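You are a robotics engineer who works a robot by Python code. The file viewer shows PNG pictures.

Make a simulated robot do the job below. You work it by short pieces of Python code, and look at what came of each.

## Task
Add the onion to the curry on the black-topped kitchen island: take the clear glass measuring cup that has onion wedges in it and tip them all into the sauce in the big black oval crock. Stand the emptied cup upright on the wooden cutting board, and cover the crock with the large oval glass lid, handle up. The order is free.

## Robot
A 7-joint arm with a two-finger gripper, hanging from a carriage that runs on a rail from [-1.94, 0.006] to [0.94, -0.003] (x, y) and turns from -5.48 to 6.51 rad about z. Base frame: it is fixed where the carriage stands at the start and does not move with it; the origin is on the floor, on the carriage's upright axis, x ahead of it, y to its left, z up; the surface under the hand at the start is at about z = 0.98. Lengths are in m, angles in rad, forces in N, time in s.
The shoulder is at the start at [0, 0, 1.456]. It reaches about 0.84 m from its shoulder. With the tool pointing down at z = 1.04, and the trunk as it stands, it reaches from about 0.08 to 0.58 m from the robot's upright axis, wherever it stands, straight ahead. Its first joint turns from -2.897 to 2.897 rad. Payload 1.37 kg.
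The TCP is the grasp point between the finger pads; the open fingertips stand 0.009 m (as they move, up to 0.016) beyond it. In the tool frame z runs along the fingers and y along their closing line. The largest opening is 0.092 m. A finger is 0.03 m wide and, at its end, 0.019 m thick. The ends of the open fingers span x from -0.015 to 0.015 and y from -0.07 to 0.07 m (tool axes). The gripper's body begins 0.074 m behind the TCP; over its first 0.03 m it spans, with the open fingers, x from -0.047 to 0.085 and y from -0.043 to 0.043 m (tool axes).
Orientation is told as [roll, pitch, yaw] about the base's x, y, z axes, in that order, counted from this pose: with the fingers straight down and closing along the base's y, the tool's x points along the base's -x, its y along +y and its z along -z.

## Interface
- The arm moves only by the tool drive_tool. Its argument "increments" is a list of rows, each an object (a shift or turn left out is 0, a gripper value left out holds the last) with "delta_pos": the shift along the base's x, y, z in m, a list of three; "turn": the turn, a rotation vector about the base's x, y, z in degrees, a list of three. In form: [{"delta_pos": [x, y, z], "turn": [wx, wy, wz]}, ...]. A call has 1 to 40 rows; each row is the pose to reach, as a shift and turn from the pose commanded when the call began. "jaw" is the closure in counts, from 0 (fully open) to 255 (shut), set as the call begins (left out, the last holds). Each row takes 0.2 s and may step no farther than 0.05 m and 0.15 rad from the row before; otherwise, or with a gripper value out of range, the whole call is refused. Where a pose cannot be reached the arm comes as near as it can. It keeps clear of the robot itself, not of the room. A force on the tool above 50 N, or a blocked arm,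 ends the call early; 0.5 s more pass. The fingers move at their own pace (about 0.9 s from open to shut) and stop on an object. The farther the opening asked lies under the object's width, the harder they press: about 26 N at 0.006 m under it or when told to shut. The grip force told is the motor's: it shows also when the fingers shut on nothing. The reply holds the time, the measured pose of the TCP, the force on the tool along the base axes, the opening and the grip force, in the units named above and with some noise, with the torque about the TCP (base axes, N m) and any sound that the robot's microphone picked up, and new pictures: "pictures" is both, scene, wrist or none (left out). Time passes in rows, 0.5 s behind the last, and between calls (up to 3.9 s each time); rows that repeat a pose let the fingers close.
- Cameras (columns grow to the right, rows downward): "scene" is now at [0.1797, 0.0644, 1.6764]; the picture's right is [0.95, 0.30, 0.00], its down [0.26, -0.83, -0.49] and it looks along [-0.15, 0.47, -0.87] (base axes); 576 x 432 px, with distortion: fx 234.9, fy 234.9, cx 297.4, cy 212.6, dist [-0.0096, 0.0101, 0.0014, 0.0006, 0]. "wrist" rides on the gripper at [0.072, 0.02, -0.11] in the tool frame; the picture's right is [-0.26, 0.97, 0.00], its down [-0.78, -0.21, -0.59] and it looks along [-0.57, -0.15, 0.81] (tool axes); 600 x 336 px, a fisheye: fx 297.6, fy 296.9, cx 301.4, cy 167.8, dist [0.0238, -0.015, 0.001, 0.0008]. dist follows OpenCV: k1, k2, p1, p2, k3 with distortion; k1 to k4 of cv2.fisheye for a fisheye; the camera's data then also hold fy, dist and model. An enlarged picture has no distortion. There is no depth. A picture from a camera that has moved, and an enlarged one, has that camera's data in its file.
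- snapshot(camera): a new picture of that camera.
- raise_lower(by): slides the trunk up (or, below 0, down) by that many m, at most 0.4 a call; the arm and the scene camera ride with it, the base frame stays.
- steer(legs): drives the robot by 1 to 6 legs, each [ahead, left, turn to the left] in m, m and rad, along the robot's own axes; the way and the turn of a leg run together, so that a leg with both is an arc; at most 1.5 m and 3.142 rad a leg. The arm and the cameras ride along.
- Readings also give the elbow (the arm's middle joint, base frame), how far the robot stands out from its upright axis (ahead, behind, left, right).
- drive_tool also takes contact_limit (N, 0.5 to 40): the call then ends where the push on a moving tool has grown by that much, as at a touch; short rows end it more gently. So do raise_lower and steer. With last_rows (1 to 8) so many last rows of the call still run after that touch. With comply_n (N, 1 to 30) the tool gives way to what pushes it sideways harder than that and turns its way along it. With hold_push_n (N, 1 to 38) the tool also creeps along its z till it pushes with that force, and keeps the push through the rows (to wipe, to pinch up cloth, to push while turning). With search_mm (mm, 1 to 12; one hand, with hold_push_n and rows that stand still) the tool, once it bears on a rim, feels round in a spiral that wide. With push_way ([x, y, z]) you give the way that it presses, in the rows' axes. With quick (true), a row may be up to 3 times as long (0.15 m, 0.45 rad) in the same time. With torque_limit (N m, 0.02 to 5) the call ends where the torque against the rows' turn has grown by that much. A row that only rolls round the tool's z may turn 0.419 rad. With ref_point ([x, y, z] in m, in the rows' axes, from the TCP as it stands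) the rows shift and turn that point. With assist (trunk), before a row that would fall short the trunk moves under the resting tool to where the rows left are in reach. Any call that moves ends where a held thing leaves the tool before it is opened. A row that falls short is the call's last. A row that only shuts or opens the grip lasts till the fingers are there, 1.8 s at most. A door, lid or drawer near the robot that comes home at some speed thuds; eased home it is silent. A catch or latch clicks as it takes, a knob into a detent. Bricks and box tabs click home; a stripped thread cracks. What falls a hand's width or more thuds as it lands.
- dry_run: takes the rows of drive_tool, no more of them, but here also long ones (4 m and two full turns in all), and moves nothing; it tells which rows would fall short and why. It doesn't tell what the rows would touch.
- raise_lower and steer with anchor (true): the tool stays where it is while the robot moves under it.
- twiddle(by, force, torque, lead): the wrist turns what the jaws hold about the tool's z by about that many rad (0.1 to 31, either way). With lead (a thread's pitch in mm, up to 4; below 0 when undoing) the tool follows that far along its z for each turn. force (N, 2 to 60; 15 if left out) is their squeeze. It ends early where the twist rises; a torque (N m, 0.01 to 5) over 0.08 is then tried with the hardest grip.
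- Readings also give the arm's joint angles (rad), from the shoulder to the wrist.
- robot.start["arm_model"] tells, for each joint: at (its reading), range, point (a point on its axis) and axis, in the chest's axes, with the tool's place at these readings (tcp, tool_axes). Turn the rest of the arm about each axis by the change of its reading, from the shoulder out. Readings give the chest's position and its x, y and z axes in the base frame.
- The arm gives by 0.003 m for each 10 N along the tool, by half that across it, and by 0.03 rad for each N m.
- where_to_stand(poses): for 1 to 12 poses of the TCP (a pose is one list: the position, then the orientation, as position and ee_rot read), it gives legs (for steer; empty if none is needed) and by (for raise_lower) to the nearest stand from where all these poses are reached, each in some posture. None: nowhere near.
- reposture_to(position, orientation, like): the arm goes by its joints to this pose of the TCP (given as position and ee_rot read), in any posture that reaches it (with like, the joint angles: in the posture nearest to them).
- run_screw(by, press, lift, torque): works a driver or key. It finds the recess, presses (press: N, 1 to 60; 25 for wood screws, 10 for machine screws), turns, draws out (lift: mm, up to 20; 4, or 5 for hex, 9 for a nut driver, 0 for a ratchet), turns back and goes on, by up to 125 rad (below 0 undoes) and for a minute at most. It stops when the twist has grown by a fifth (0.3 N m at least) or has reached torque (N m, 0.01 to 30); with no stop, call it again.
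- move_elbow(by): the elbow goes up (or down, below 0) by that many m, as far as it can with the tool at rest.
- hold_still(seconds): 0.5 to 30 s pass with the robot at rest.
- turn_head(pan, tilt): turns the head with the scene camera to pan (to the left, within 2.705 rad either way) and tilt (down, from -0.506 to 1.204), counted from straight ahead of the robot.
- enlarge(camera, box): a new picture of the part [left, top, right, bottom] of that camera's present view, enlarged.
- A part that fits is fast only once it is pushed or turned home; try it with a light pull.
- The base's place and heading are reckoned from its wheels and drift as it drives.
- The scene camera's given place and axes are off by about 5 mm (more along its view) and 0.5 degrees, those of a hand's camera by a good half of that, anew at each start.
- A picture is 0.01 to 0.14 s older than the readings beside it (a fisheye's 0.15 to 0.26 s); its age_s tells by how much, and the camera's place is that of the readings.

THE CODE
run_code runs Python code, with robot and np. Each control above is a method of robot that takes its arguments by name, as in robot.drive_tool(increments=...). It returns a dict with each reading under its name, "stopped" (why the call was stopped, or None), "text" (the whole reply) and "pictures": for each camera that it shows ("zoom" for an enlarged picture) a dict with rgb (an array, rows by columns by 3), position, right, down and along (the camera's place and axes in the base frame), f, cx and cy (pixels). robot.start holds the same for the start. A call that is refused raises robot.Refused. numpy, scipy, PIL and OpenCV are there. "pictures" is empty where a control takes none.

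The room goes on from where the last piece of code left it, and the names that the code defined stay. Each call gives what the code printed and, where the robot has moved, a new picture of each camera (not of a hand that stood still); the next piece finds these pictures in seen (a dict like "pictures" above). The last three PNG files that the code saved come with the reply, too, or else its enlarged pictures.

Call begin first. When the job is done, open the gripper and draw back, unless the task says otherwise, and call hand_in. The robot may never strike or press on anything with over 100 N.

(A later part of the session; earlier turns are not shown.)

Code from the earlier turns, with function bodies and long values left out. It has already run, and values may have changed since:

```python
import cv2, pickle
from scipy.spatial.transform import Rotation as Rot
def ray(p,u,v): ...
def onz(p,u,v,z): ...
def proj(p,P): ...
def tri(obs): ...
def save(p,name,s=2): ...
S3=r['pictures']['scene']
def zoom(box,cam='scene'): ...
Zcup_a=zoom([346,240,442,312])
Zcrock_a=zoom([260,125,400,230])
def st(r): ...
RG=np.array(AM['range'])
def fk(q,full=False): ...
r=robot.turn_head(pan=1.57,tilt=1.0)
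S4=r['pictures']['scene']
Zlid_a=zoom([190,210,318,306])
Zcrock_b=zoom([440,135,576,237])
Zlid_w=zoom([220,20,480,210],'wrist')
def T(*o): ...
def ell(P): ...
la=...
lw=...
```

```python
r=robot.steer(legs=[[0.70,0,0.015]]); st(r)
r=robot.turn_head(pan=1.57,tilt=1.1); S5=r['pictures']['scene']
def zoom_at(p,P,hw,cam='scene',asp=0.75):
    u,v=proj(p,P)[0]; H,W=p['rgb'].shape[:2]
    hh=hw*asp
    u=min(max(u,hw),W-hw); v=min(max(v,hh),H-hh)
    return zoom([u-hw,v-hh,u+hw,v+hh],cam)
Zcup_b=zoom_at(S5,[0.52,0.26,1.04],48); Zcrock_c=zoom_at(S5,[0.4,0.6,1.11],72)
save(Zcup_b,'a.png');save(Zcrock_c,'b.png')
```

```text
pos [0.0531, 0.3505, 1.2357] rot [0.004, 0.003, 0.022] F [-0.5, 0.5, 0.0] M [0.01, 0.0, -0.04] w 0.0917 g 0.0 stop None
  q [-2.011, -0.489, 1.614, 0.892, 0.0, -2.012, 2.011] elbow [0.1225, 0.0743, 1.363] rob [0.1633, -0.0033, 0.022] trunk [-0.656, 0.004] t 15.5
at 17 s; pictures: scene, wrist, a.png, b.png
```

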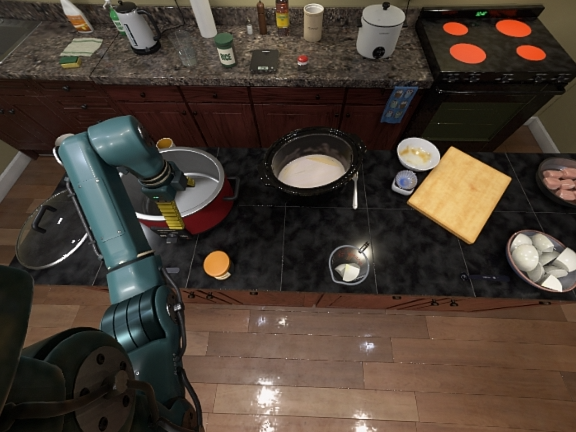

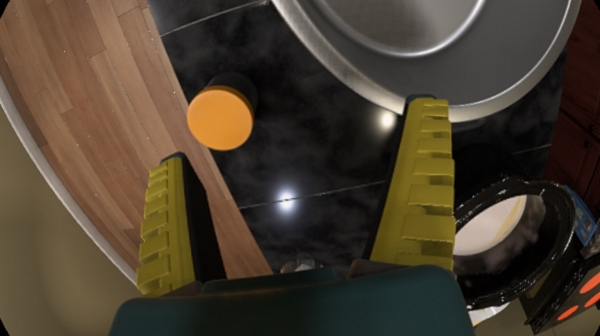

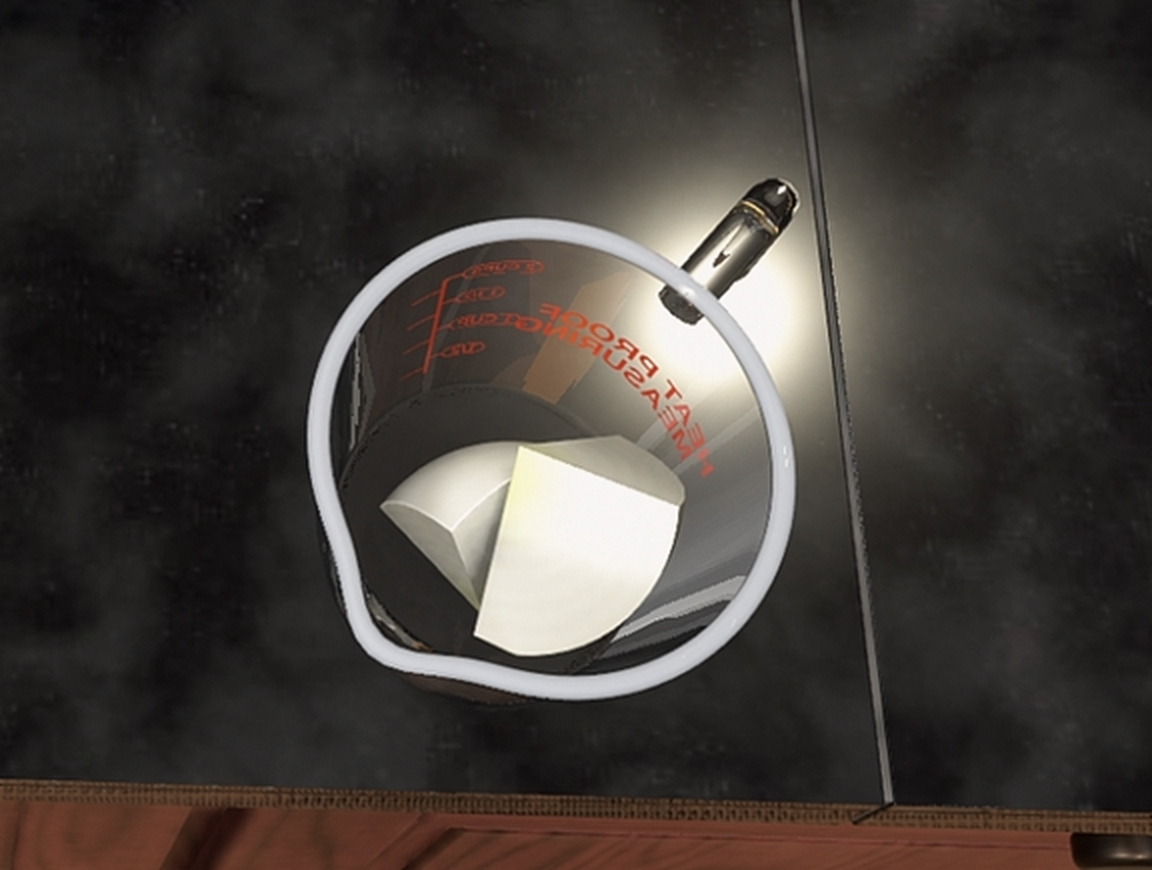

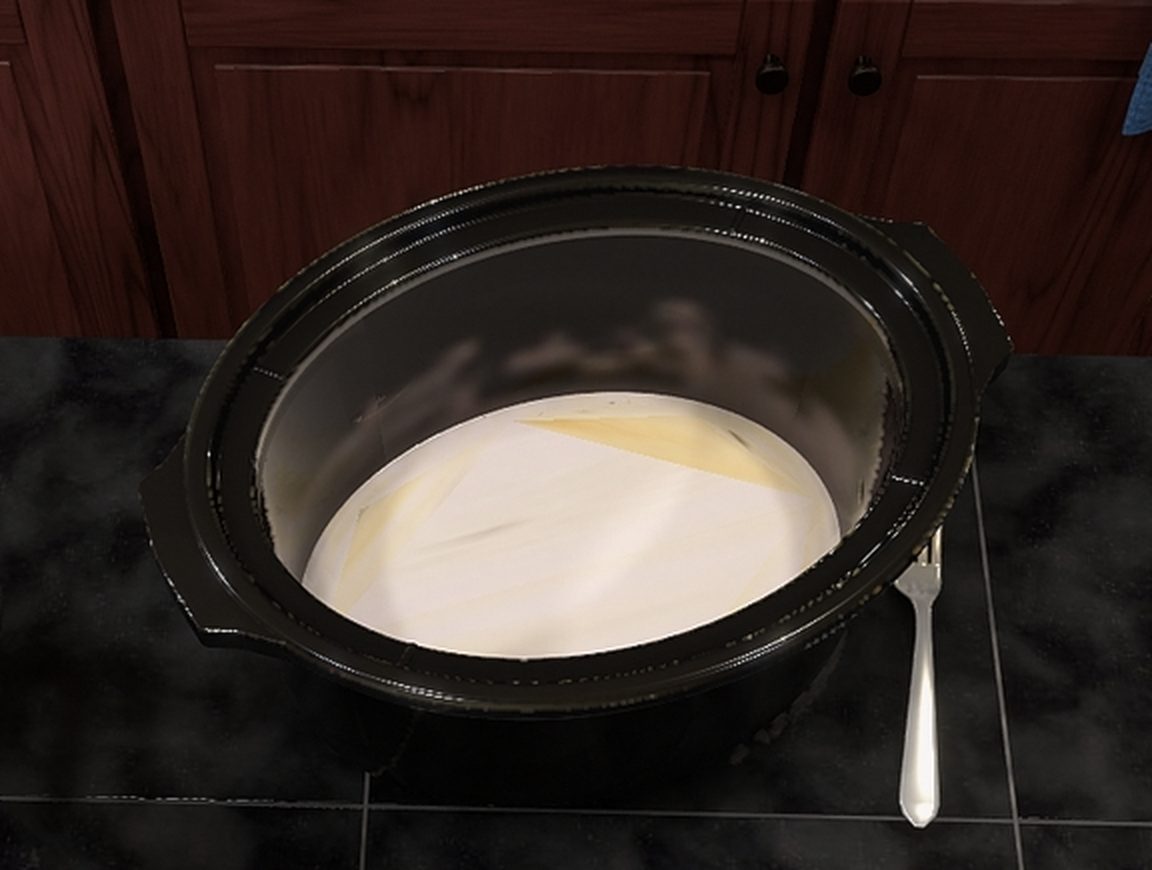

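```python
r=robot.steer(legs=[[0.33,0,-0.02]]); st(r)
r=robot.turn_head(pan=1.57,tilt=1.1); S6=r['pictures']['scene']
W6=robot.snapshot(camera='wrist')['pictures']['wrist']
Zcup_c=zoom_at(S6,[0.52,0.26,1.04],48); Zcrock_d=zoom_at(S6,[0.4,0.6,1.11],72)
Zcup_w=zoom_at(W6,[0.53,0.27,1.04],110,'wrist')
save(Zcup_c,'a.png');save(Zcrock_d,'b.png');save(Zcup_w,'c.png')
```

```text
pos [0.3868, 0.3499, 1.2349] rot [0.004, 0.002, 0.007] F [0.4, -0.3, 0.1] M [0.01, -0.01, -0.02] w 0.0917 g 0.0 stop None
  q [-2.011, -0.489, 1.614, 0.892, 0.0, -2.012, 2.011] elbow [0.4501, 0.0732, 1.3614] rob [0.4871, -0.0022, 0.002] trunk [-0.656, 0.004] t 18.9
at 20 s; pictures: scene, wrist, a.png, b.png, c.png
```

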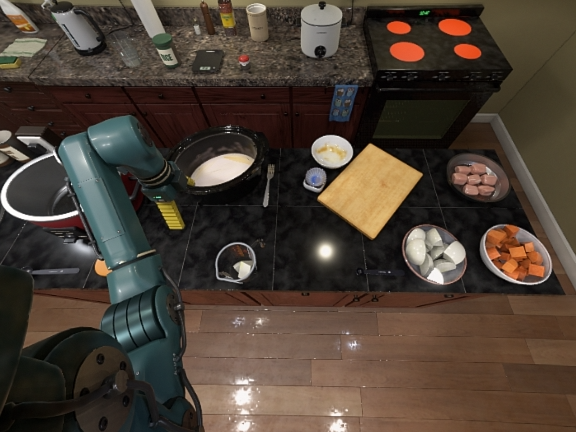

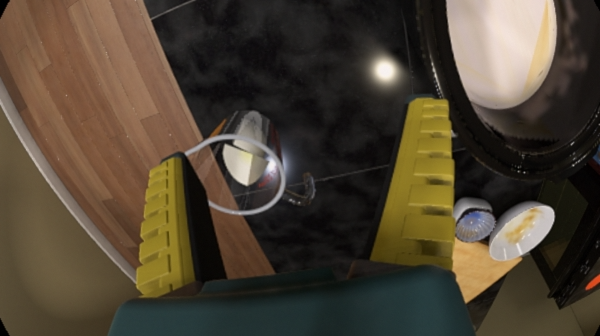

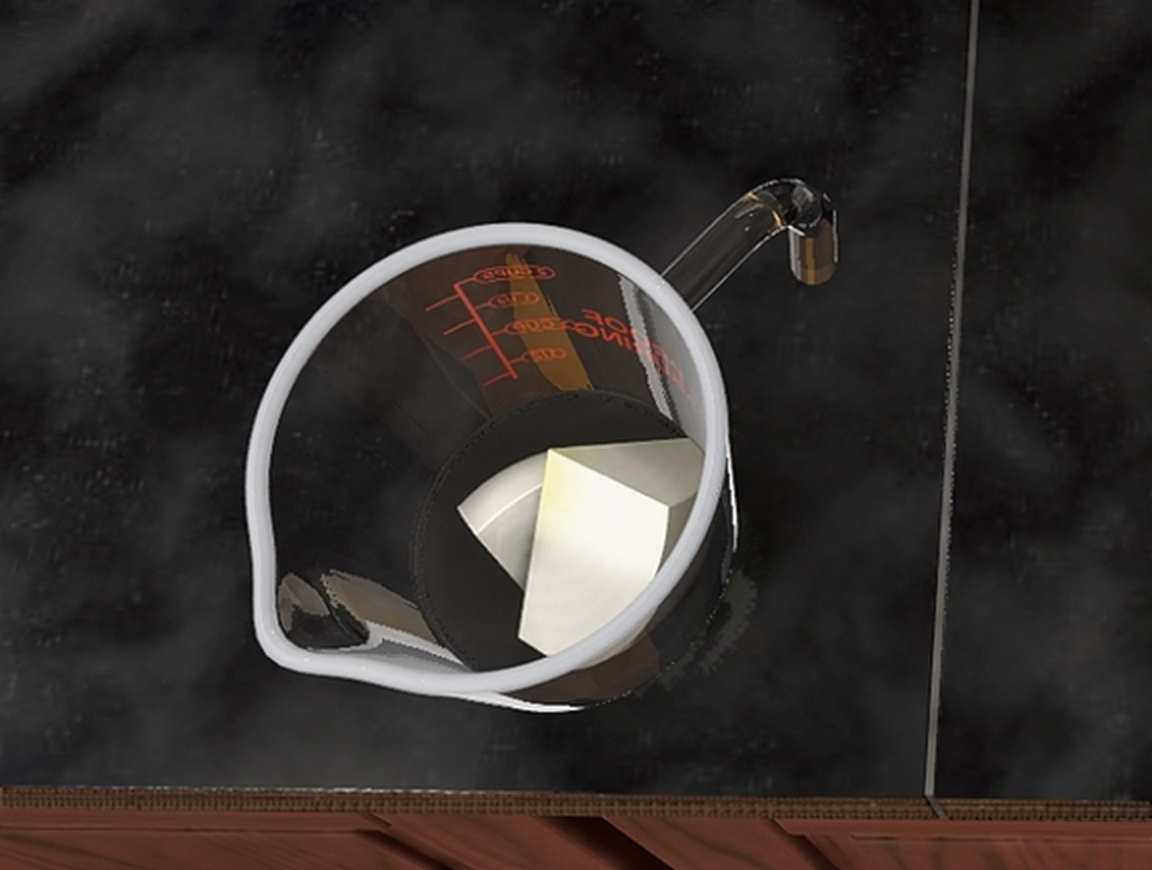

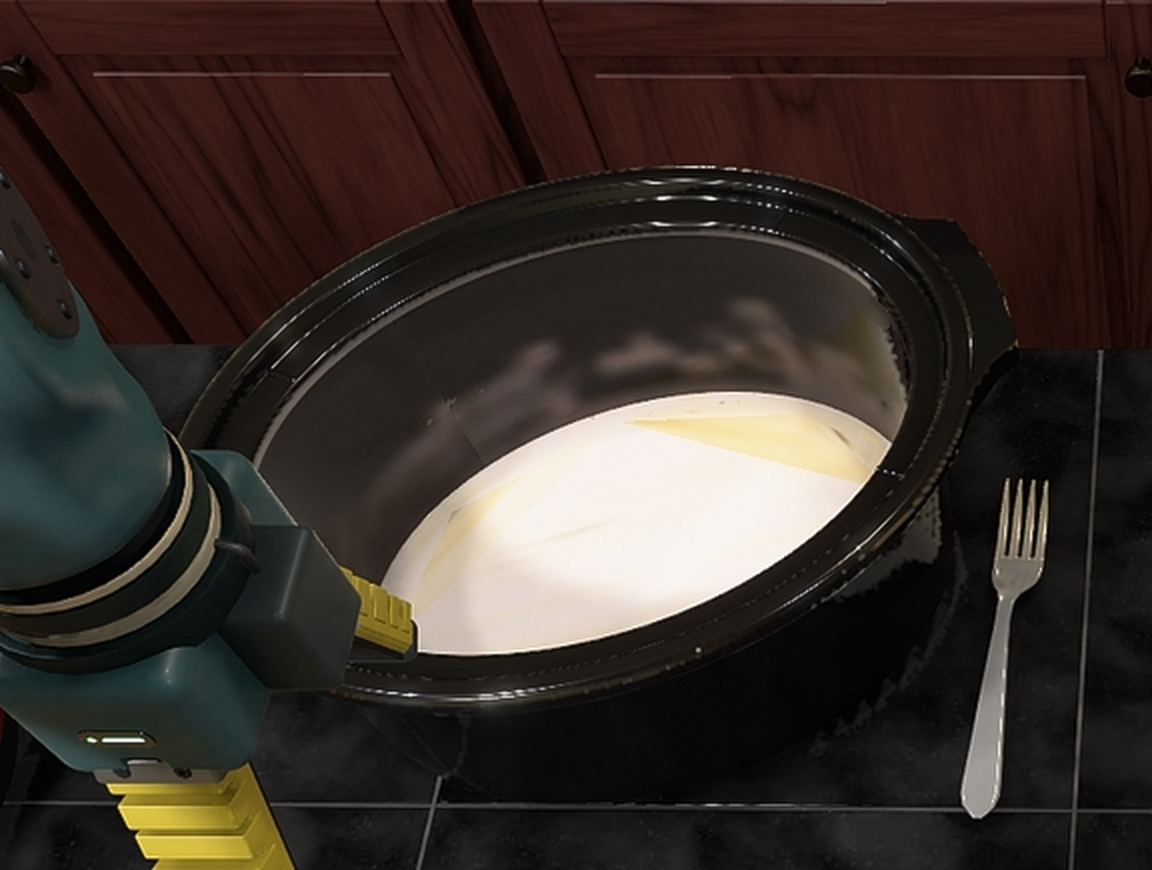

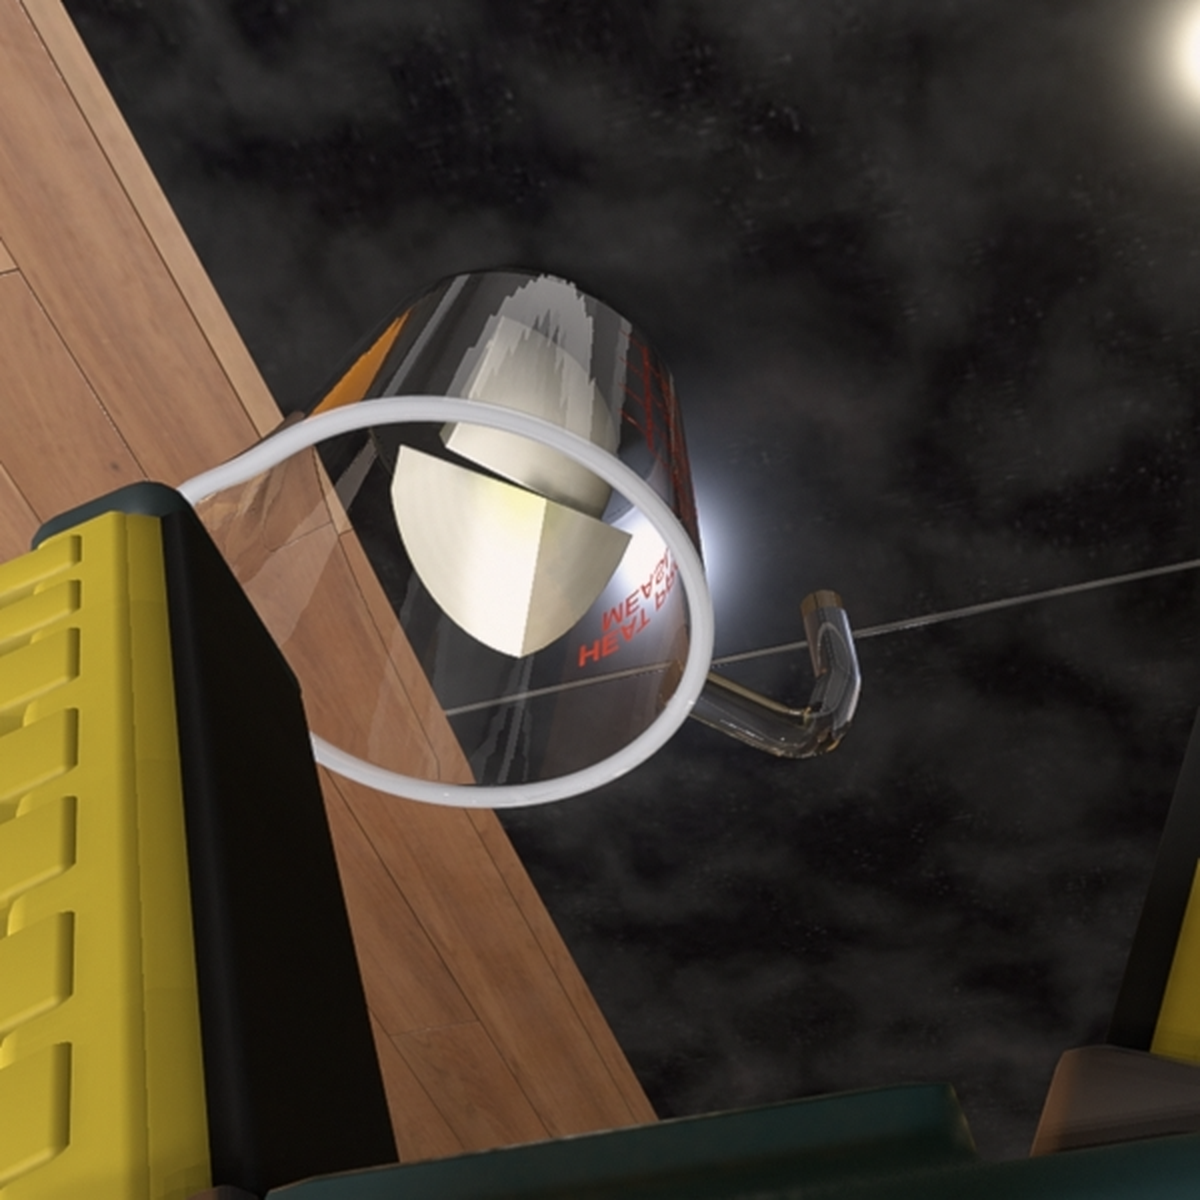

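```python
print('tilecorner',T((Zcup_a,966,800),(Zcup_b,889,803),(Zcup_c,930,795)))
print('onion apex',T((Zcup_a,501,479),(Zcup_b,519,446),(Zcup_c,549,450)),T((Zcup_a,501,479),(Zcup_b,519,446),(Zcup_c,549,450),(Zcup_w,548,497)))
print('onion 2',T((Zcup_a,495,699),(Zcup_b,474,636),(Zcup_c,518,636),(Zcup_w,400,445)))
print('onion 3',T((Zcup_a,702,508),(Zcup_b,679,506),(Zcup_c,667,508),(Zcup_w,521,657)))
print('onion 4',T((Zcup_a,578,454),(Zcup_b,618,436),(Zcup_c,690,438),(Zcup_w,632,534)))
print('spout',T((Zcup_a,473,722),(Zcup_b,372,650),(Zcup_c,273,647)))
print('handle end',T((Zcup_c,812,268),(Zcup_w,821,600)))
print('handle bend',T((Zcup_c,785,203),(Zcup_w,812,733),(Zcup_b,760,212),(Zcup_a,700,178)))
print('handle root',T((Zcup_b,682,303),(Zcup_a,655,282),(Zcup_w,680,682)))
ra=[(530,228),(640,250),(760,330),(835,450),(850,540),(820,640),(740,707),(330,370),(370,282),(440,240)]
rb=[(530,230),(640,255),(740,340),(783,460),(765,580),(690,660),(590,688),(319,440),(345,325),(430,252)]
rc=[(520,235),(620,258),(695,335),(717,430),(690,540),(610,635),(490,681),(258,470),(295,355),(390,267)]
rw=[(420,409),(530,428),(620,478),(685,560),(702,645),(665,730),(590,780),(490,796),(390,783)]
def circ(P):
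    P=np.array(P)[:,:2];A=np.c_[2*P,np.ones(len(P))];s=np.linalg.lstsq(A,(P**2).sum(1),rcond=None)[0];R=np.sqrt(s[2]+s[0]**2+s[1]**2);return np.r_[s[:2],R,np.std(np.linalg.norm(P-s[:2],axis=1))]
for z in (1.08,1.09,1.095,1.10,1.11):
    print(z,*[circ([onz(p,u/2,v/2,z) for u,v in r_]) for p,r_ in ((Zcup_a,ra),(Zcup_b,rb),(Zcup_c,rc),(Zcup_w,rw))])
print('base in',circ([onz(Zcup_c,u/2,v/2,0.987) for u,v in [(570,391),(490,418),(430,485),(413,560),(430,630),(660,412)]]))
print('base out',circ([onz(Zcup_w,u/2,v/2,0.982) for u,v in [(400,308),(445,277),(510,268),(575,283),(630,320),(668,372)]]))
for u,v in [(371,143),(423,175),(371,238),(317,199)]: print('board',onz(S6,u,v,1.0))
print(tri([(S6,371,143),(S5,451,146)]),tri([(S6,423,175),(S5,511,178)]),tri([(S6,317,199),(S5,407,203)]))
```

```text
tilecorner (array([0.608 , 0.1823, 0.9789]), [0.0011, 0.0004, 0.0011])
onion apex (array([0.5079, 0.2622, 1.026 ]), [0.0009, 0.0005, 0.0006]) (array([0.506 , 0.2601, 1.0286]), [0.0009, 0.0019, 0.0033, 0.0058])
onion 2 (array([0.4963, 0.2175, 1.0008]), [0.001, 0.0013, 0.0037, 0.0059])
onion 3 (array([0.542 , 0.2412, 1.0444]), [0.0008, 0.0021, 0.0029, 0.0056])
onion 4 (array([0.5381, 0.2699, 1.0042]), [0.001, 0.0018, 0.0034, 0.0059])
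spout (array([0.4598, 0.2002, 1.0746]), [0.0012, 0.0004, 0.0014])
handle end (array([0.5688, 0.3153, 1.0085]), [0.0043, 0.0043])
handle bend (array([0.5677, 0.3133, 1.064 ]), [0.0057, 0.0052, 0.0021, 0.001])
handle root (array([0.5392, 0.2854, 1.072 ]), [0.0029, 0.0016, 0.0045])
1.08 [0.5031 0.2464 0.0563 0.0004] [0.5041 0.2471 0.0563 0.0004] [0.5065 0.2481 0.0557 0.0003] [0.4982 0.2433 0.055  0.0003]
1.09 [0.4983 0.2435 0.0554 0.0004] [0.5019 0.2445 0.0555 0.0004] [0.5092 0.2454 0.0549 0.0003] [0.4914 0.248  0.053  0.0003]
1.095 [0.4959 0.2421 0.0549 0.0004] [0.5009 0.2431 0.055  0.0004] [0.5106 0.244  0.0545 0.0003] [0.4879 0.2504 0.0519 0.0003]
1.1 [0.4935 0.2407 0.0545 0.0004] [0.4998 0.2418 0.0546 0.0004] [0.5119 0.2427 0.054  0.0003] [0.4845 0.2527 0.0509 0.0003]
1.11 [0.4887 0.2378 0.0535 0.0004] [0.4976 0.2392 0.0538 0.0004] [0.5146 0.24   0.0532 0.0003] [0.4777 0.2574 0.0488 0.0003]
base in [0.506  0.2487 0.0419 0.0002]
base out [0.4999 0.2425 0.0433 0.0003]
board [0.9971 0.7839 1.    ]
board [1.1791 0.6187 1.    ]
board [0.9381 0.3533 1.    ]
board [0.7583 0.5064 1.    ]
(array([1.0024, 0.7963, 0.9871]), [0.0001, 0.0001]) (array([1.1829, 0.6249, 0.9954]), [0.0023, 0.0023]) (array([0.7592, 0.5103, 0.9892]), [0.002, 0.002])
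at 20 s; pictures: none, as the robot has not moved
```

```python
from scipy.optimize import least_squares
R0=np.diag([-1.,1,-1])
def R_of(rpy): return Rot.from_euler('xyz',rpy).as_matrix()@R0
def rpy_of(R): return Rot.from_matrix(R@R0.T).as_euler('xyz')
def Rz(d): return Rot.from_euler('z',d,degrees=True).as_matrix()
def ik(p,R,base,qi,w=0.002):
    # base=(x,y,heading,chest z)
    Rb=Rz(np.degrees(base[2])); pl=Rb.T@(np.array(p)-np.array([base[0],base[1],base[3]])); Rl=Rb.T@R
    qi=np.clip(np.array(qi,float),RG[:,0]+1e-3,RG[:,1]-1e-3)
    def f(q):
        a,b=fk(q); return np.r_[a-pl,0.2*Rot.from_matrix(b@Rl.T).as_rotvec(),w*(q-qi)]
    s=least_squares(f,qi,bounds=(RG[:,0],RG[:,1]),xtol=1e-6,ftol=1e-6); e=f(s.x)
    return s.x,np.linalg.norm(e[:3]),np.linalg.norm(e[3:6])/0.2
r=robot.drive_tool(increments=[{'delta_pos':[0,0,0]}]*5,jaw=222); st(r); last=r
print(R_of(r['ee_rot']))
Wc=robot.snapshot(camera='wrist')['pictures']['wrist']
Sx=robot.snapshot(camera='scene')['pictures']['scene']
Zg=zoom_at(Sx,np.array(r['position'])+[0,0,0.04],48)
save(Zg,'a.png');save(Wc,'b.png')
```

```text
pos [0.3887, 0.3519, 1.2358] rot [0.004, 0.002, 0.007] F [-0.2, 0.7, -0.5] M [-0.04, 0.03, -0.01] w 0.0128 g 3.1 stop None
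  q [-2.011, -0.489, 1.613, 0.892, 0.0, -2.012, 2.011] elbow [0.4557, 0.0762, 1.3637] rob [0.4876, -0.0021, 0.002] trunk [-0.656, 0.004] t 21.6
[[-1.    -0.007 -0.002]
 [-0.007  1.     0.004]
 [ 0.002  0.004 -1.   ]]
at 22 s; pictures: scene, wrist, a.png, b.png
```

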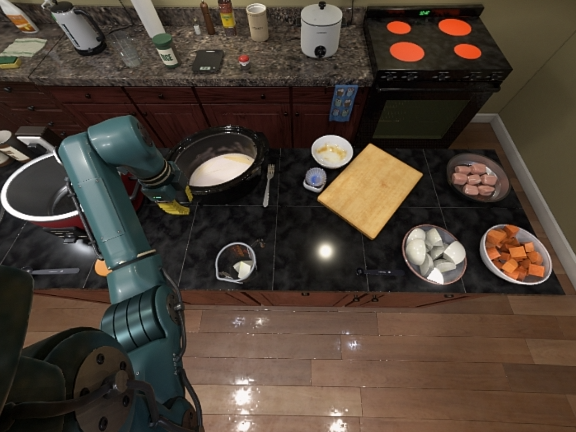

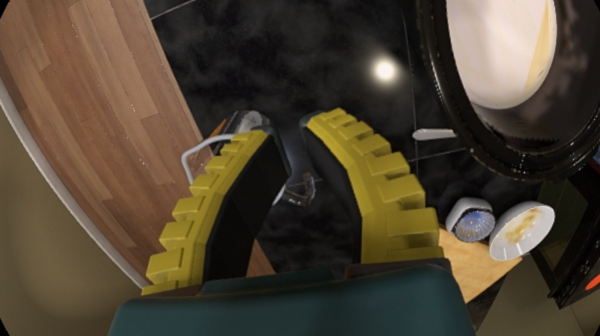

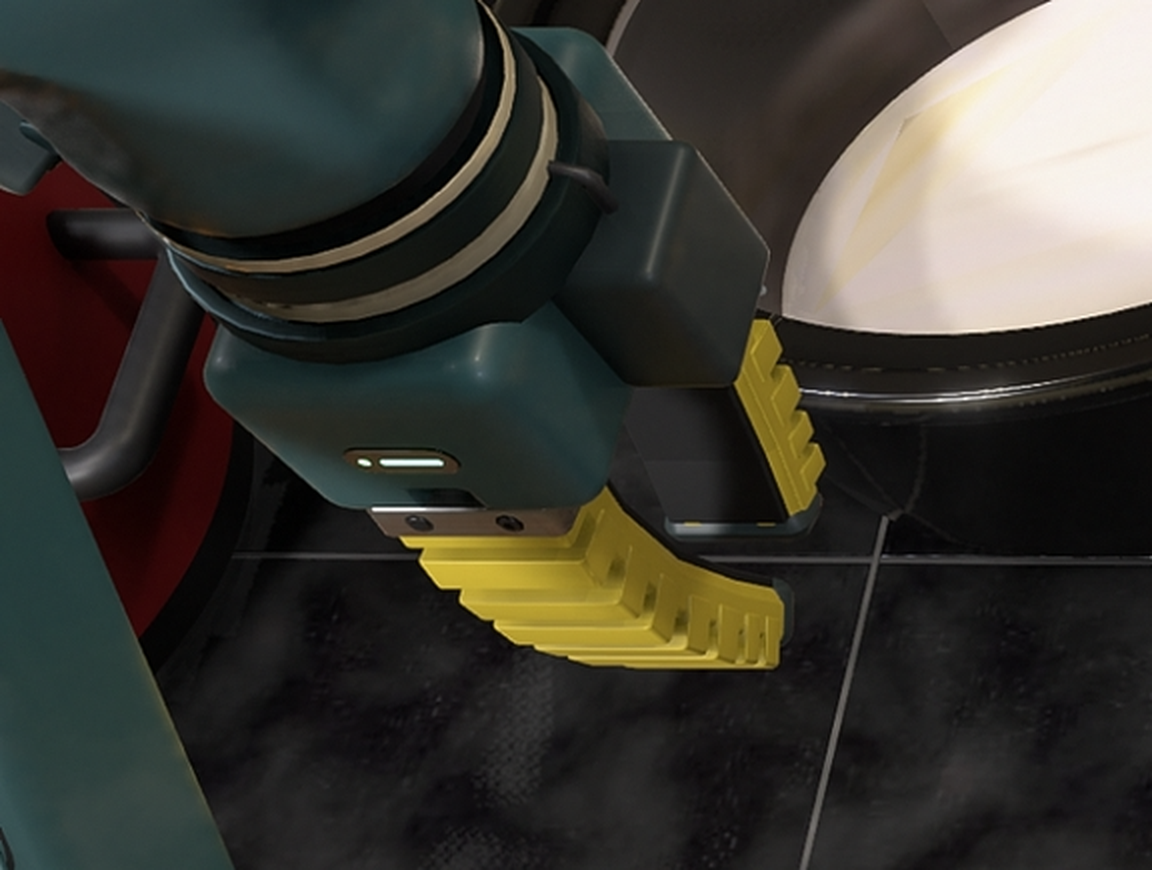

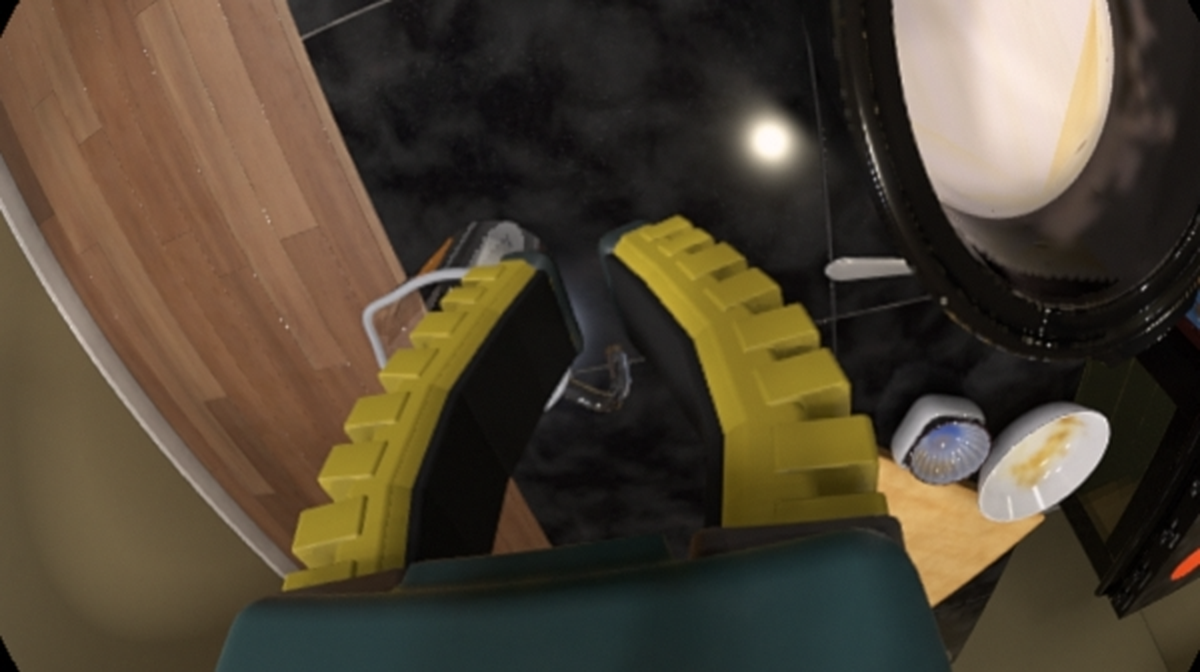

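```python
def tool_plane(p,r,u,v,x=0.015):
    o,d=ray(p,u,v);R=R_of(r['ee_rot']);o=R.T@(o-np.array(r['position']));d=R.T@d
    return o+d*(x-o[0])/d[0]
for u,v in [(548,270),(535,272),(455,385),(415,490),(405,565),(606,252),(690,340),(722,435),(722,525)]:
    print((u,v),tool_plane(Wc,r,u/2,v/2))
r=robot.drive_tool(increments=[{'delta_pos':[0,0,0]}]*5,jaw=255); st(r); last=r
Wc2=robot.snapshot(camera='wrist')['pictures']['wrist']
Zg2=zoom([180,80,420,290],'wrist')
save(Zg2,'a.png',1.5)
```

```text
(548, 270) [ 0.015  -0.0102 -0.    ]
(535, 272) [ 0.015  -0.0131  0.0005]
(455, 385) [ 0.015  -0.0245 -0.0328]
(415, 490) [ 0.015  -0.0265 -0.0558]
(405, 565) [ 0.015  -0.0248 -0.0689]
(606, 252) [0.015  0.0025 0.0017]
(690, 340) [ 0.015   0.016  -0.0341]
(722, 435) [ 0.015   0.0178 -0.0555]
(722, 525) [ 0.015   0.0158 -0.0693]
pos [0.3887, 0.3519, 1.2358] rot [0.004, 0.002, 0.007] F [0.1, 0.1, -0.3] M [-0.01, 0.02, -0.04] w 0.0001 g 16.7 stop None
  q [-2.011, -0.489, 1.613, 0.892, 0.0, -2.012, 2.011] elbow [0.4557, 0.0762, 1.3637] rob [0.4876, -0.0021, 0.002] trunk [-0.656, 0.004] t 23.0
at 23 s; pictures: scene, wrist, a.png
```

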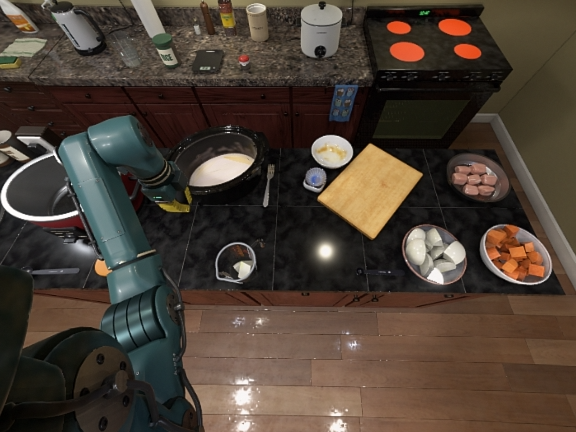

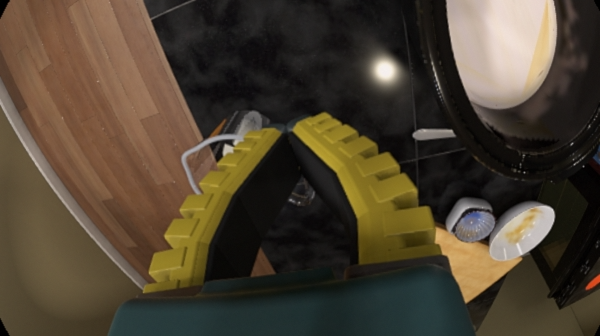

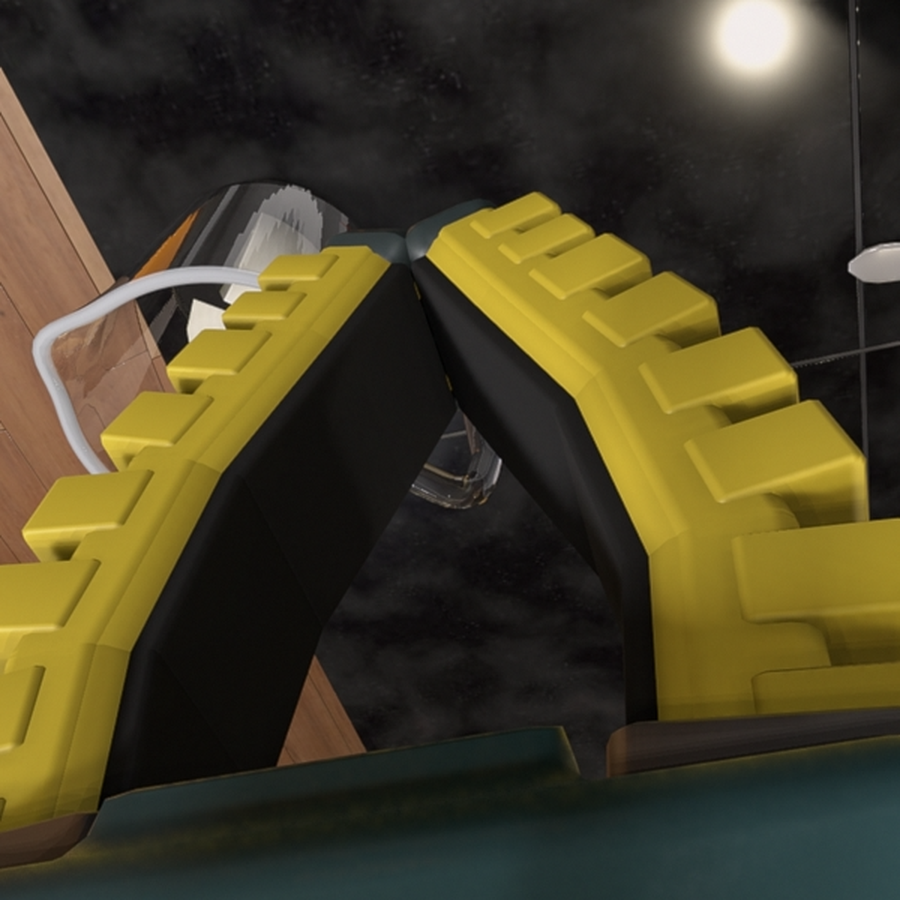

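```python
def uv(a): return np.array([np.cos(np.radians(a)),np.sin(np.radians(a)),0])
Z=np.array([0,0,1.])
def Rax(ax,d): return Rot.from_rotvec(np.array(ax,float)/np.linalg.norm(ax)*np.radians(d)).as_matrix()
# cup frame: origin base centre, x = handle direction, z up
ALPHA=12
def grasp_in_cup(alpha=ALPHA,r=0.073,h=0.064):
    z=np.array([-np.sin(np.radians(alpha)),0,-np.cos(np.radians(alpha))]); x=np.array([0,-1.,0]); y=np.cross(z,x)
    return np.array([r,0,h]),np.c_[x,y,z]
gp,gR=grasp_in_cup()
LIP=np.array([-0.066,0,0.097])
def cup_R(hd,th): return Rz(hd)@Rax([0,1,0],-th)
def tool_from_cup(c,Rc): return c+Rc@gp,Rc@gR
def tool_from_lip(l,hd,th):
    Rc=cup_R(hd,th); return tool_from_cup(np.array(l)-Rc@LIP,Rc)
p,R=tool_from_cup(np.array([0.505,0.247,0.98]),cup_R(46,0)); print(p,rpy_of(R))
for bx in (0.4,0.5,0.65,0.8):
    for dz in (0,0.1,0.16):
        q,e1,e2=ik(p+[0,0,dz],R,(bx,0,0,1.535),[-1.7,-0.4,1.4,0.9,0,-1.9,-0.5]); print(bx,dz,q.round(2),round(e1,4),round(e2,3))
for hd,bx in ((90,0.34),(70,0.5),(70,0.6),(90,0.6),(90,0.15),(110,0.3)):
    print('hd',hd,'bx',bx)
    q=np.array([-1.7,-0.2,1.4,0.6,0,-1.5,-1.2])
    for th,l in ((0,(0.44,0.25,1.16)),(30,(0.42,0.28,1.2)),(50,(0.41,0.45,1.2)),(70,(0.4,0.59,1.17)),(85,(0.4,0.6,1.16)),(100,(0.4,0.61,1.14)),(115,(0.4,0.61,1.14)),(130,(0.4,0.61,1.15)),(145,(0.4,0.61,1.18))):
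        p,R=tool_from_lip(l,hd,th); q,e1,e2=ik(p,R,(bx,0,0,1.535),q); P=fk(q,True)[2]+[bx,0,1.535]
        print('  ',th,q.round(2),round(e1,3),round(e2,2),'wrist',P[5].round(2),'elb',P[3].round(2))
```

```text
[0.5557 0.2995 1.044 ] [0.2094 0.     2.3736]
0.4 0 [-1.22 -0.33  1.15  0.74  0.08 -1.75 -1.15] 0.0 0.0
0.4 0.1 [-1.22 -0.41  1.37  0.86  0.09 -2.01 -1.13] 0.0 0.0
0.4 0.16 [-1.22 -0.5   1.66  0.71  0.08 -2.01 -1.12] 0.012 0.048
0.5 0 [-1.49 -0.54  1.24  0.87  0.13 -1.73 -0.87] 0.0 0.0
0.5 0.1 [-1.49 -0.62  1.44  1.02  0.15 -2.   -0.84] 0.0 0.0
0.5 0.16 [-1.5  -0.76  1.66  1.03  0.14 -2.01 -0.82] 0.0126 0.074
0.65 0 [-1.93 -0.57  1.26  0.9   0.19 -1.67 -0.43] 0.0 0.0
0.65 0.1 [-1.93 -0.66  1.45  1.06  0.2  -1.93 -0.38] 0.0 0.0
0.65 0.16 [-1.93 -0.74  1.66  1.04  0.21 -2.01 -0.35] 0.0048 0.029
0.8 0 [-2.29 -0.27  1.13  0.71  0.21 -1.59 -0.08] 0.0 0.0
0.8 0.1 [-2.29 -0.35  1.36  0.82  0.22 -1.84 -0.03] 0.0 0.0
0.8 0.16 [-2.29 -0.34  1.47  0.85  0.23 -1.98  0.01] 0.0 0.0
hd 90 bx 0.34
   0 [-1.48 -0.06  1.29  0.4  -0.02 -1.84 -1.66] 0.0 0.0 wrist [0.44 0.44 1.35] elb [0.35 0.15 1.36]
   30 [-1.51 -0.52  1.57  0.99  0.02 -1.73 -1.62] 0.0 0.0 wrist [0.42 0.35 1.45] elb [0.34 0.08 1.35]
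   50 [-1.55 -0.05  1.32  0.76  0.01 -1.36 -1.59] 0.0 0.0 wrist [0.41 0.43 1.46] elb [0.34 0.15 1.37]
   70 [-1.57  0.2   1.02  0.63 -0.   -0.84 -1.57] 0.0 0.0 wrist [0.4  0.48 1.41] elb [0.34 0.19 1.36]
   85 [-1.57 -0.05  1.04  0.84 -0.   -0.55 -1.57] 0.0 0.0 wrist [0.4  0.43 1.36] elb [0.34 0.14 1.32]
   100 [-1.57 -0.19  0.95  0.93 -0.01 -0.15 -1.56] 0.0 0.0 wrist [0.4  0.4  1.29] elb [0.34 0.1  1.29]
   115 [-1.57 -0.26  0.84  0.97  0.01  0.25 -1.58] 0.0 0.0 wrist [0.4  0.36 1.23] elb [0.34 0.07 1.27]
   130 [-1.57 -0.22  0.69  0.92  0.    0.67 -1.57] 0.0 0.0 wrist [0.4  0.35 1.17] elb [0.34 0.07 1.26]
   145 [-1.57 -0.09  0.54  0.82  0.    1.05 -1.57] 0.0 0.0 wrist [0.4  0.35 1.13] elb [0.34 0.08 1.25]
hd 70 bx 0.5
   0 [-1.71 -0.21  1.4   0.47  0.1  -1.85 -1.07] 0.0 0.0 wrist [0.5  0.42 1.35] elb [0.48 0.12 1.36]
   30 [-1.91 -0.57  1.61  0.95 -0.2  -1.74 -0.95] 0.0 0.0 wrist [0.44 0.34 1.45] elb [0.48 0.06 1.36]
   50 [-1.92  0.    1.29  0.64 -0.41 -1.4  -0.91] 0.0 0.0 wrist [0.4  0.43 1.46] elb [0.45 0.15 1.37]
   70 [-1.93  0.37  0.85  0.46 -0.75 -0.95 -0.65] 0.0 0.0 wrist [0.36 0.49 1.41] elb [0.42 0.2  1.37]
   85 [-1.97  0.2   0.78  0.66 -1.09 -0.82 -0.38] 0.0 0.0 wrist [0.34 0.44 1.36] elb [0.43 0.16 1.32]
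   100 [-1.97  0.15  0.57  0.78 -1.6  -0.75  0.07] 0.0 0.0 wrist [0.33 0.41 1.29] elb [0.44 0.14 1.29]
   115 [-1.95  0.13  0.42  0.84 -2.07 -0.84  0.48] 0.0 0.0 wrist [0.32 0.38 1.23] elb [0.45 0.12 1.27]
   130 [-1.94  0.18  0.3   0.77 -2.42 -1.06  0.78] 0.0 0.0 wrist [0.31 0.36 1.17] elb [0.45 0.12 1.26]
   145 [-1.92  0.3   0.18  0.66 -2.64 -1.35  0.94] 0.0 0.0 wrist [0.31 0.37 1.13] elb [0.45 0.14 1.26]
hd 70 bx 0.6
   0 [-1.93 -0.14  1.37  0.44  0.14 -1.82 -0.84] 0.0 0.0 wrist [0.5  0.42 1.35] elb [0.55 0.13 1.36]
   30 [-2.15 -0.41  1.58  0.78 -0.25 -1.75 -0.71] 0.0 0.0 wrist [0.44 0.34 1.45] elb [0.55 0.08 1.36]
   50 [-2.12  0.18  1.19  0.48 -0.51 -1.42 -0.71] 0.0 0.0 wrist [0.4  0.43 1.46] elb [0.5  0.16 1.39]
   70 [-2.1   0.61  0.66  0.3  -0.89 -1.   -0.42] 0.0 0.0 wrist [0.36 0.49 1.41] elb [0.48 0.21 1.39]
   85 [-2.14  0.44  0.62  0.48 -1.23 -0.94 -0.18] 0.0 0.0 wrist [0.34 0.44 1.36] elb [0.48 0.18 1.35]
   100 [-2.15  0.39  0.46  0.54 -1.66 -0.93  0.19] 0.0 0.0 wrist [0.33 0.41 1.29] elb [0.49 0.17 1.32]
   115 [-2.16  0.39  0.33  0.55 -2.03 -1.06  0.49] 0.0 0.0 wrist [0.32 0.38 1.23] elb [0.5  0.16 1.3 ]
   130 [-2.15  0.51  0.15  0.42 -2.32 -1.32  0.74] 0.0 0.0 wrist [0.31 0.36 1.17] elb [0.49 0.17 1.3 ]
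   145 [-2.13  0.85 -0.21  0.22 -2.52 -1.66  0.93] 0.003 0.02 wrist [0.31 0.36 1.14] elb [0.47 0.2  1.33]
hd 90 bx 0.6
   0 [-2.05  0.05  1.22  0.37  0.1  -1.82 -1.07] 0.0 0.0 wrist [0.44 0.44 1.35] elb [0.52 0.15 1.37]
   30 [-2.2  -0.31  1.49  0.79 -0.18 -1.72 -0.99] 0.0 0.0 wrist [0.42 0.35 1.45] elb [0.54 0.09 1.36]
   50 [-2.11  0.16  1.18  0.57 -0.33 -1.33 -1.05] 0.0 0.0 wrist [0.41 0.43 1.46] elb [0.51 0.16 1.38]
   70 [-2.06  0.46  0.78  0.45 -0.58 -0.82 -0.87] 0.0 0.0 wrist [0.4  0.48 1.41] elb [0.49 0.2  1.38]
   85 [-2.08  0.25  0.71  0.71 -0.91 -0.64 -0.61] 0.0 0.0 wrist [0.4  0.43 1.36] elb [0.51 0.16 1.32]
   100 [-2.04  0.22  0.38  0.93 -1.56 -0.47  0.  ] 0.0 0.0 wrist [0.4  0.4  1.29] elb [0.53 0.13 1.27]
   115 [-1.98  0.19  0.21  1.06 -2.27 -0.53  0.68] 0.0 0.0 wrist [0.4  0.36 1.23] elb [0.55 0.11 1.25]
   130 [-1.96  0.21  0.12  1.01 -2.66 -0.81  1.04] 0.0 0.0 wrist [0.4  0.35 1.17] elb [0.56 0.11 1.25]
   145 [-1.94  0.31  0.03  0.87 -2.85 -1.16  1.19] 0.0 0.0 wrist [0.4  0.35 1.13] elb [0.55 0.12 1.25]
hd 90 bx 0.15
   0 [-1.1   0.47  0.83  0.23 -0.1  -1.71 -2.05] 0.0 0.0 wrist [0.44 0.44 1.35] elb [0.25 0.2  1.39]
   30 [-1.05 -0.03  1.3   0.75  0.16 -1.75 -2.05] 0.0 0.0 wrist [0.42 0.35 1.45] elb [0.23 0.13 1.37]
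   50 [-1.14  0.33  1.05  0.61  0.26 -1.37 -1.97] 0.0 0.0 wrist [0.41 0.43 1.46] elb [0.24 0.19 1.39]
   70 [-1.19  0.55  0.74  0.53  0.42 -0.89 -2.05] 0.0 0.0 wrist [0.4  0.48 1.41] elb [0.24 0.22 1.39]
   85 [-1.14  0.28  0.8   0.78  0.64 -0.73 -2.21] 0.0 0.0 wrist [0.4  0.43 1.36] elb [0.23 0.18 1.34]
   100 [-1.07  0.16  0.65  1.02  1.07 -0.58 -2.58] 0.0 0.0 wrist [0.4  0.4  1.29] elb [0.23 0.14 1.3 ]
   115 [-0.97  0.4  -0.13  1.56  1.58 -0.59 -3.  ] 0.001 0.01 wrist [0.4  0.36 1.23] elb [0.23 0.11 1.25]
   130 [-0.92  0.33 -0.22  1.75  1.69 -0.6  -3.  ] 0.016 0.2 wrist [0.39 0.33 1.23] elb [0.21 0.08 1.24]
   145 [-0.85  0.26 -0.22  1.84  1.83 -0.65 -3.  ] 0.03 0.38 wrist [0.39 0.3  1.23] elb [0.2  0.06 1.23]
hd 110 bx 0.3
   0 [-1.53 -0.15  1.36  0.43 -0.08 -1.82 -1.97] 0.0 0.0 wrist [0.38 0.42 1.35] elb [0.31 0.13 1.36]
   30 [-1.46 -0.55  1.64  0.95  0.14 -1.75 -1.98] 0.0 0.0 wrist [0.4  0.34 1.45] elb [0.31 0.07 1.36]
   50 [-1.43 -0.02  1.35  0.7   0.29 -1.44 -2.01] 0.0 0.0 wrist [0.42 0.43 1.46] elb [0.32 0.16 1.38]
   70 [-1.4   0.3   1.01  0.58  0.52 -1.01 -2.17] 0.0 0.0 wrist [0.44 0.49 1.41] elb [0.34 0.2  1.38]
   85 [-1.32  0.07  1.03  0.8   0.79 -0.86 -2.35] 0.0 0.0 wrist [0.46 0.44 1.36] elb [0.34 0.16 1.34]
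   100 [-1.22 -0.02  0.87  0.98  1.23 -0.76 -2.71] 0.0 0.0 wrist [0.47 0.41 1.29] elb [0.35 0.13 1.3 ]
   115 [-1.11  0.17  0.2   1.46  1.64 -0.79 -3.  ] 0.0 0.0 wrist [0.48 0.38 1.23] elb [0.35 0.1  1.25]
   130 [-1.04  0.28 -0.22  1.77  1.79 -0.82 -3.  ] 0.014 0.17 wrist [0.49 0.35 1.22] elb [0.35 0.08 1.23]
   145 [-0.95  0.23 -0.22  1.81  1.96 -0.9  -3.  ] 0.028 0.33 wrist [0.5  0.32 1.21] elb [0.34 0.06 1.23]
at 23 s; pictures: none, as the robot has not moved
```

```python
from scipy.spatial.transform import Slerp
def pose(r=None):
    r=r or last; return np.array(r['position']),R_of(r['ee_rot'])
def rows_for(ways,step=0.02,rstep=0.1,hold=0):
    p0,Ra=pose(); rows=[]; p,R=p0,Ra
    for p1,R1 in ways:
        p1=np.array(p1,float); R1=R if R1 is None else R1
        rv=Rot.from_matrix(R1@R.T).as_rotvec()
        n=max(1,int(np.ceil(max(np.linalg.norm(p1-p)/step,np.linalg.norm(rv)/rstep)-1e-6)))
        for i in range(1,n+1):
            s=i/n; Ri=Rot.from_rotvec(rv*s).as_matrix()@R
            rows.append({'delta_pos':(p+(p1-p)*s-p0).tolist(),'turn':np.degrees(Rot.from_matrix(Ri@Ra.T).as_rotvec()).tolist()})
        p,R=p1,R1
    return rows+[rows[-1]]*hold
def extra(r):
    for k in r:
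        if k not in ('stopped','text','clock','position','ee_rot','ft_force','moment','width','grip_force','joint angles','elbow','trunk travel left (down, up)','robot x, y, heading','stands out','chest position','chest axes','head pan, tilt','pictures'): print('   !',k,r[k])
def go(ways,step=0.02,rstep=0.1,hold=0,quiet=False,**kw):
    global last
    rows=rows_for(ways,step,rstep,hold); assert len(rows)<=40,len(rows)
    last=robot.drive_tool(increments=rows,**kw)
    if not quiet: st(last)
    extra(last); return last
def do(r):
    global last
    last=r; st(r); extra(r); return r
def dry(ways,step=0.03,rstep=0.12):
    r=robot.dry_run(increments=rows_for(ways,step,rstep)); print(r['text']); return r
def snap(c): return robot.snapshot(camera=c)['pictures'][c]
do(robot.steer(legs=[[0.23,0,0]]))
CUP=np.array([0.504,0.246,0.98]);HD=46
pg,Rg=tool_from_cup(CUP,cup_R(HD,0))
pre=pg+[0,0,0.11]
p,R=pose()
w=[([0.6,0.36,1.2],Rz(70)@R0),(pre+[0,0,0.02],Rg)]
dry(w)
```

```text
pos [0.6186, 0.3506, 1.2343] rot [0.004, 0.002, 0.005] F [1.1, -0.6, -0.2] M [0.0, 0.09, -0.03] w 0.0001 g 16.5 stop None
  q [-2.009, -0.49, 1.614, 0.892, 0.002, -2.012, 2.009] elbow [0.6835, 0.0726, 1.3672] rob [0.7215, -0.0022, 0.001] trunk [-0.656, 0.004] t 24.6
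every row is in reach
at 25 s; pictures: scene, wrist
```

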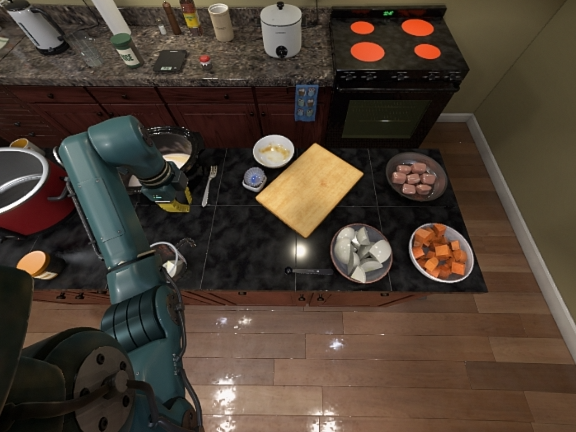

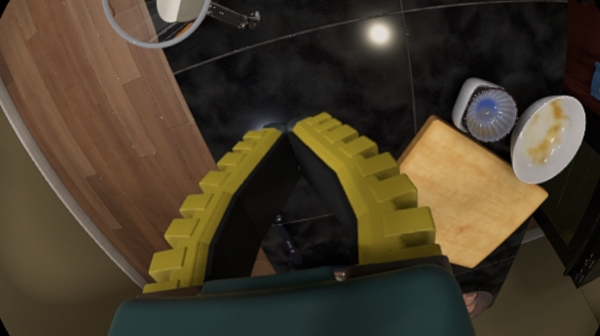

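```python
S7=seen['scene']
go(w,jaw=78,hold=2)
do(robot.turn_head(pan=2.1,tilt=1.1))
W8=snap('wrist');S8=snap('scene');r8=last
Zw8=zoom_at(W8,[0.53,0.27,1.06],130,'wrist');Zs8=zoom_at(S8,[0.53,0.27,1.1],60)
save(Zw8,'a.png');save(Zs8,'b.png')
```

```text
pos [0.5548, 0.2997, 1.1755] rot [0.207, -0.002, 2.369] F [0.0, -0.2, 0.8] M [-0.01, 0.0, -0.01] w 0.0641 g 1.9 stop None
  q [-2.107, -0.562, 1.51, 0.977, 0.216, -1.97, -0.18] elbow [0.6826, 0.0548, 1.3374] rob [0.7215, -0.0022, 0.001] trunk [-0.656, 0.004] t 30.1
   ! mean force [-0.32, 0.05, -0.17]
   ! joints allow a turn about the tool's z of [3.142, -2.793]
pos [0.555, 0.2998, 1.1755] rot [0.206, -0.003, 2.367] F [-0.7, -0.3, 0.1] M [-0.03, 0.05, 0.0] w 0.0641 g 1.6 stop None
  q [-2.107, -0.56, 1.51, 0.977, 0.216, -1.97, -0.178] elbow [0.6826, 0.0548, 1.3374] rob [0.7215, -0.0022, 0.001] trunk [-0.651, 0.009] t 31.5
at 31 s; pictures: scene, wrist, a.png, b.png
```

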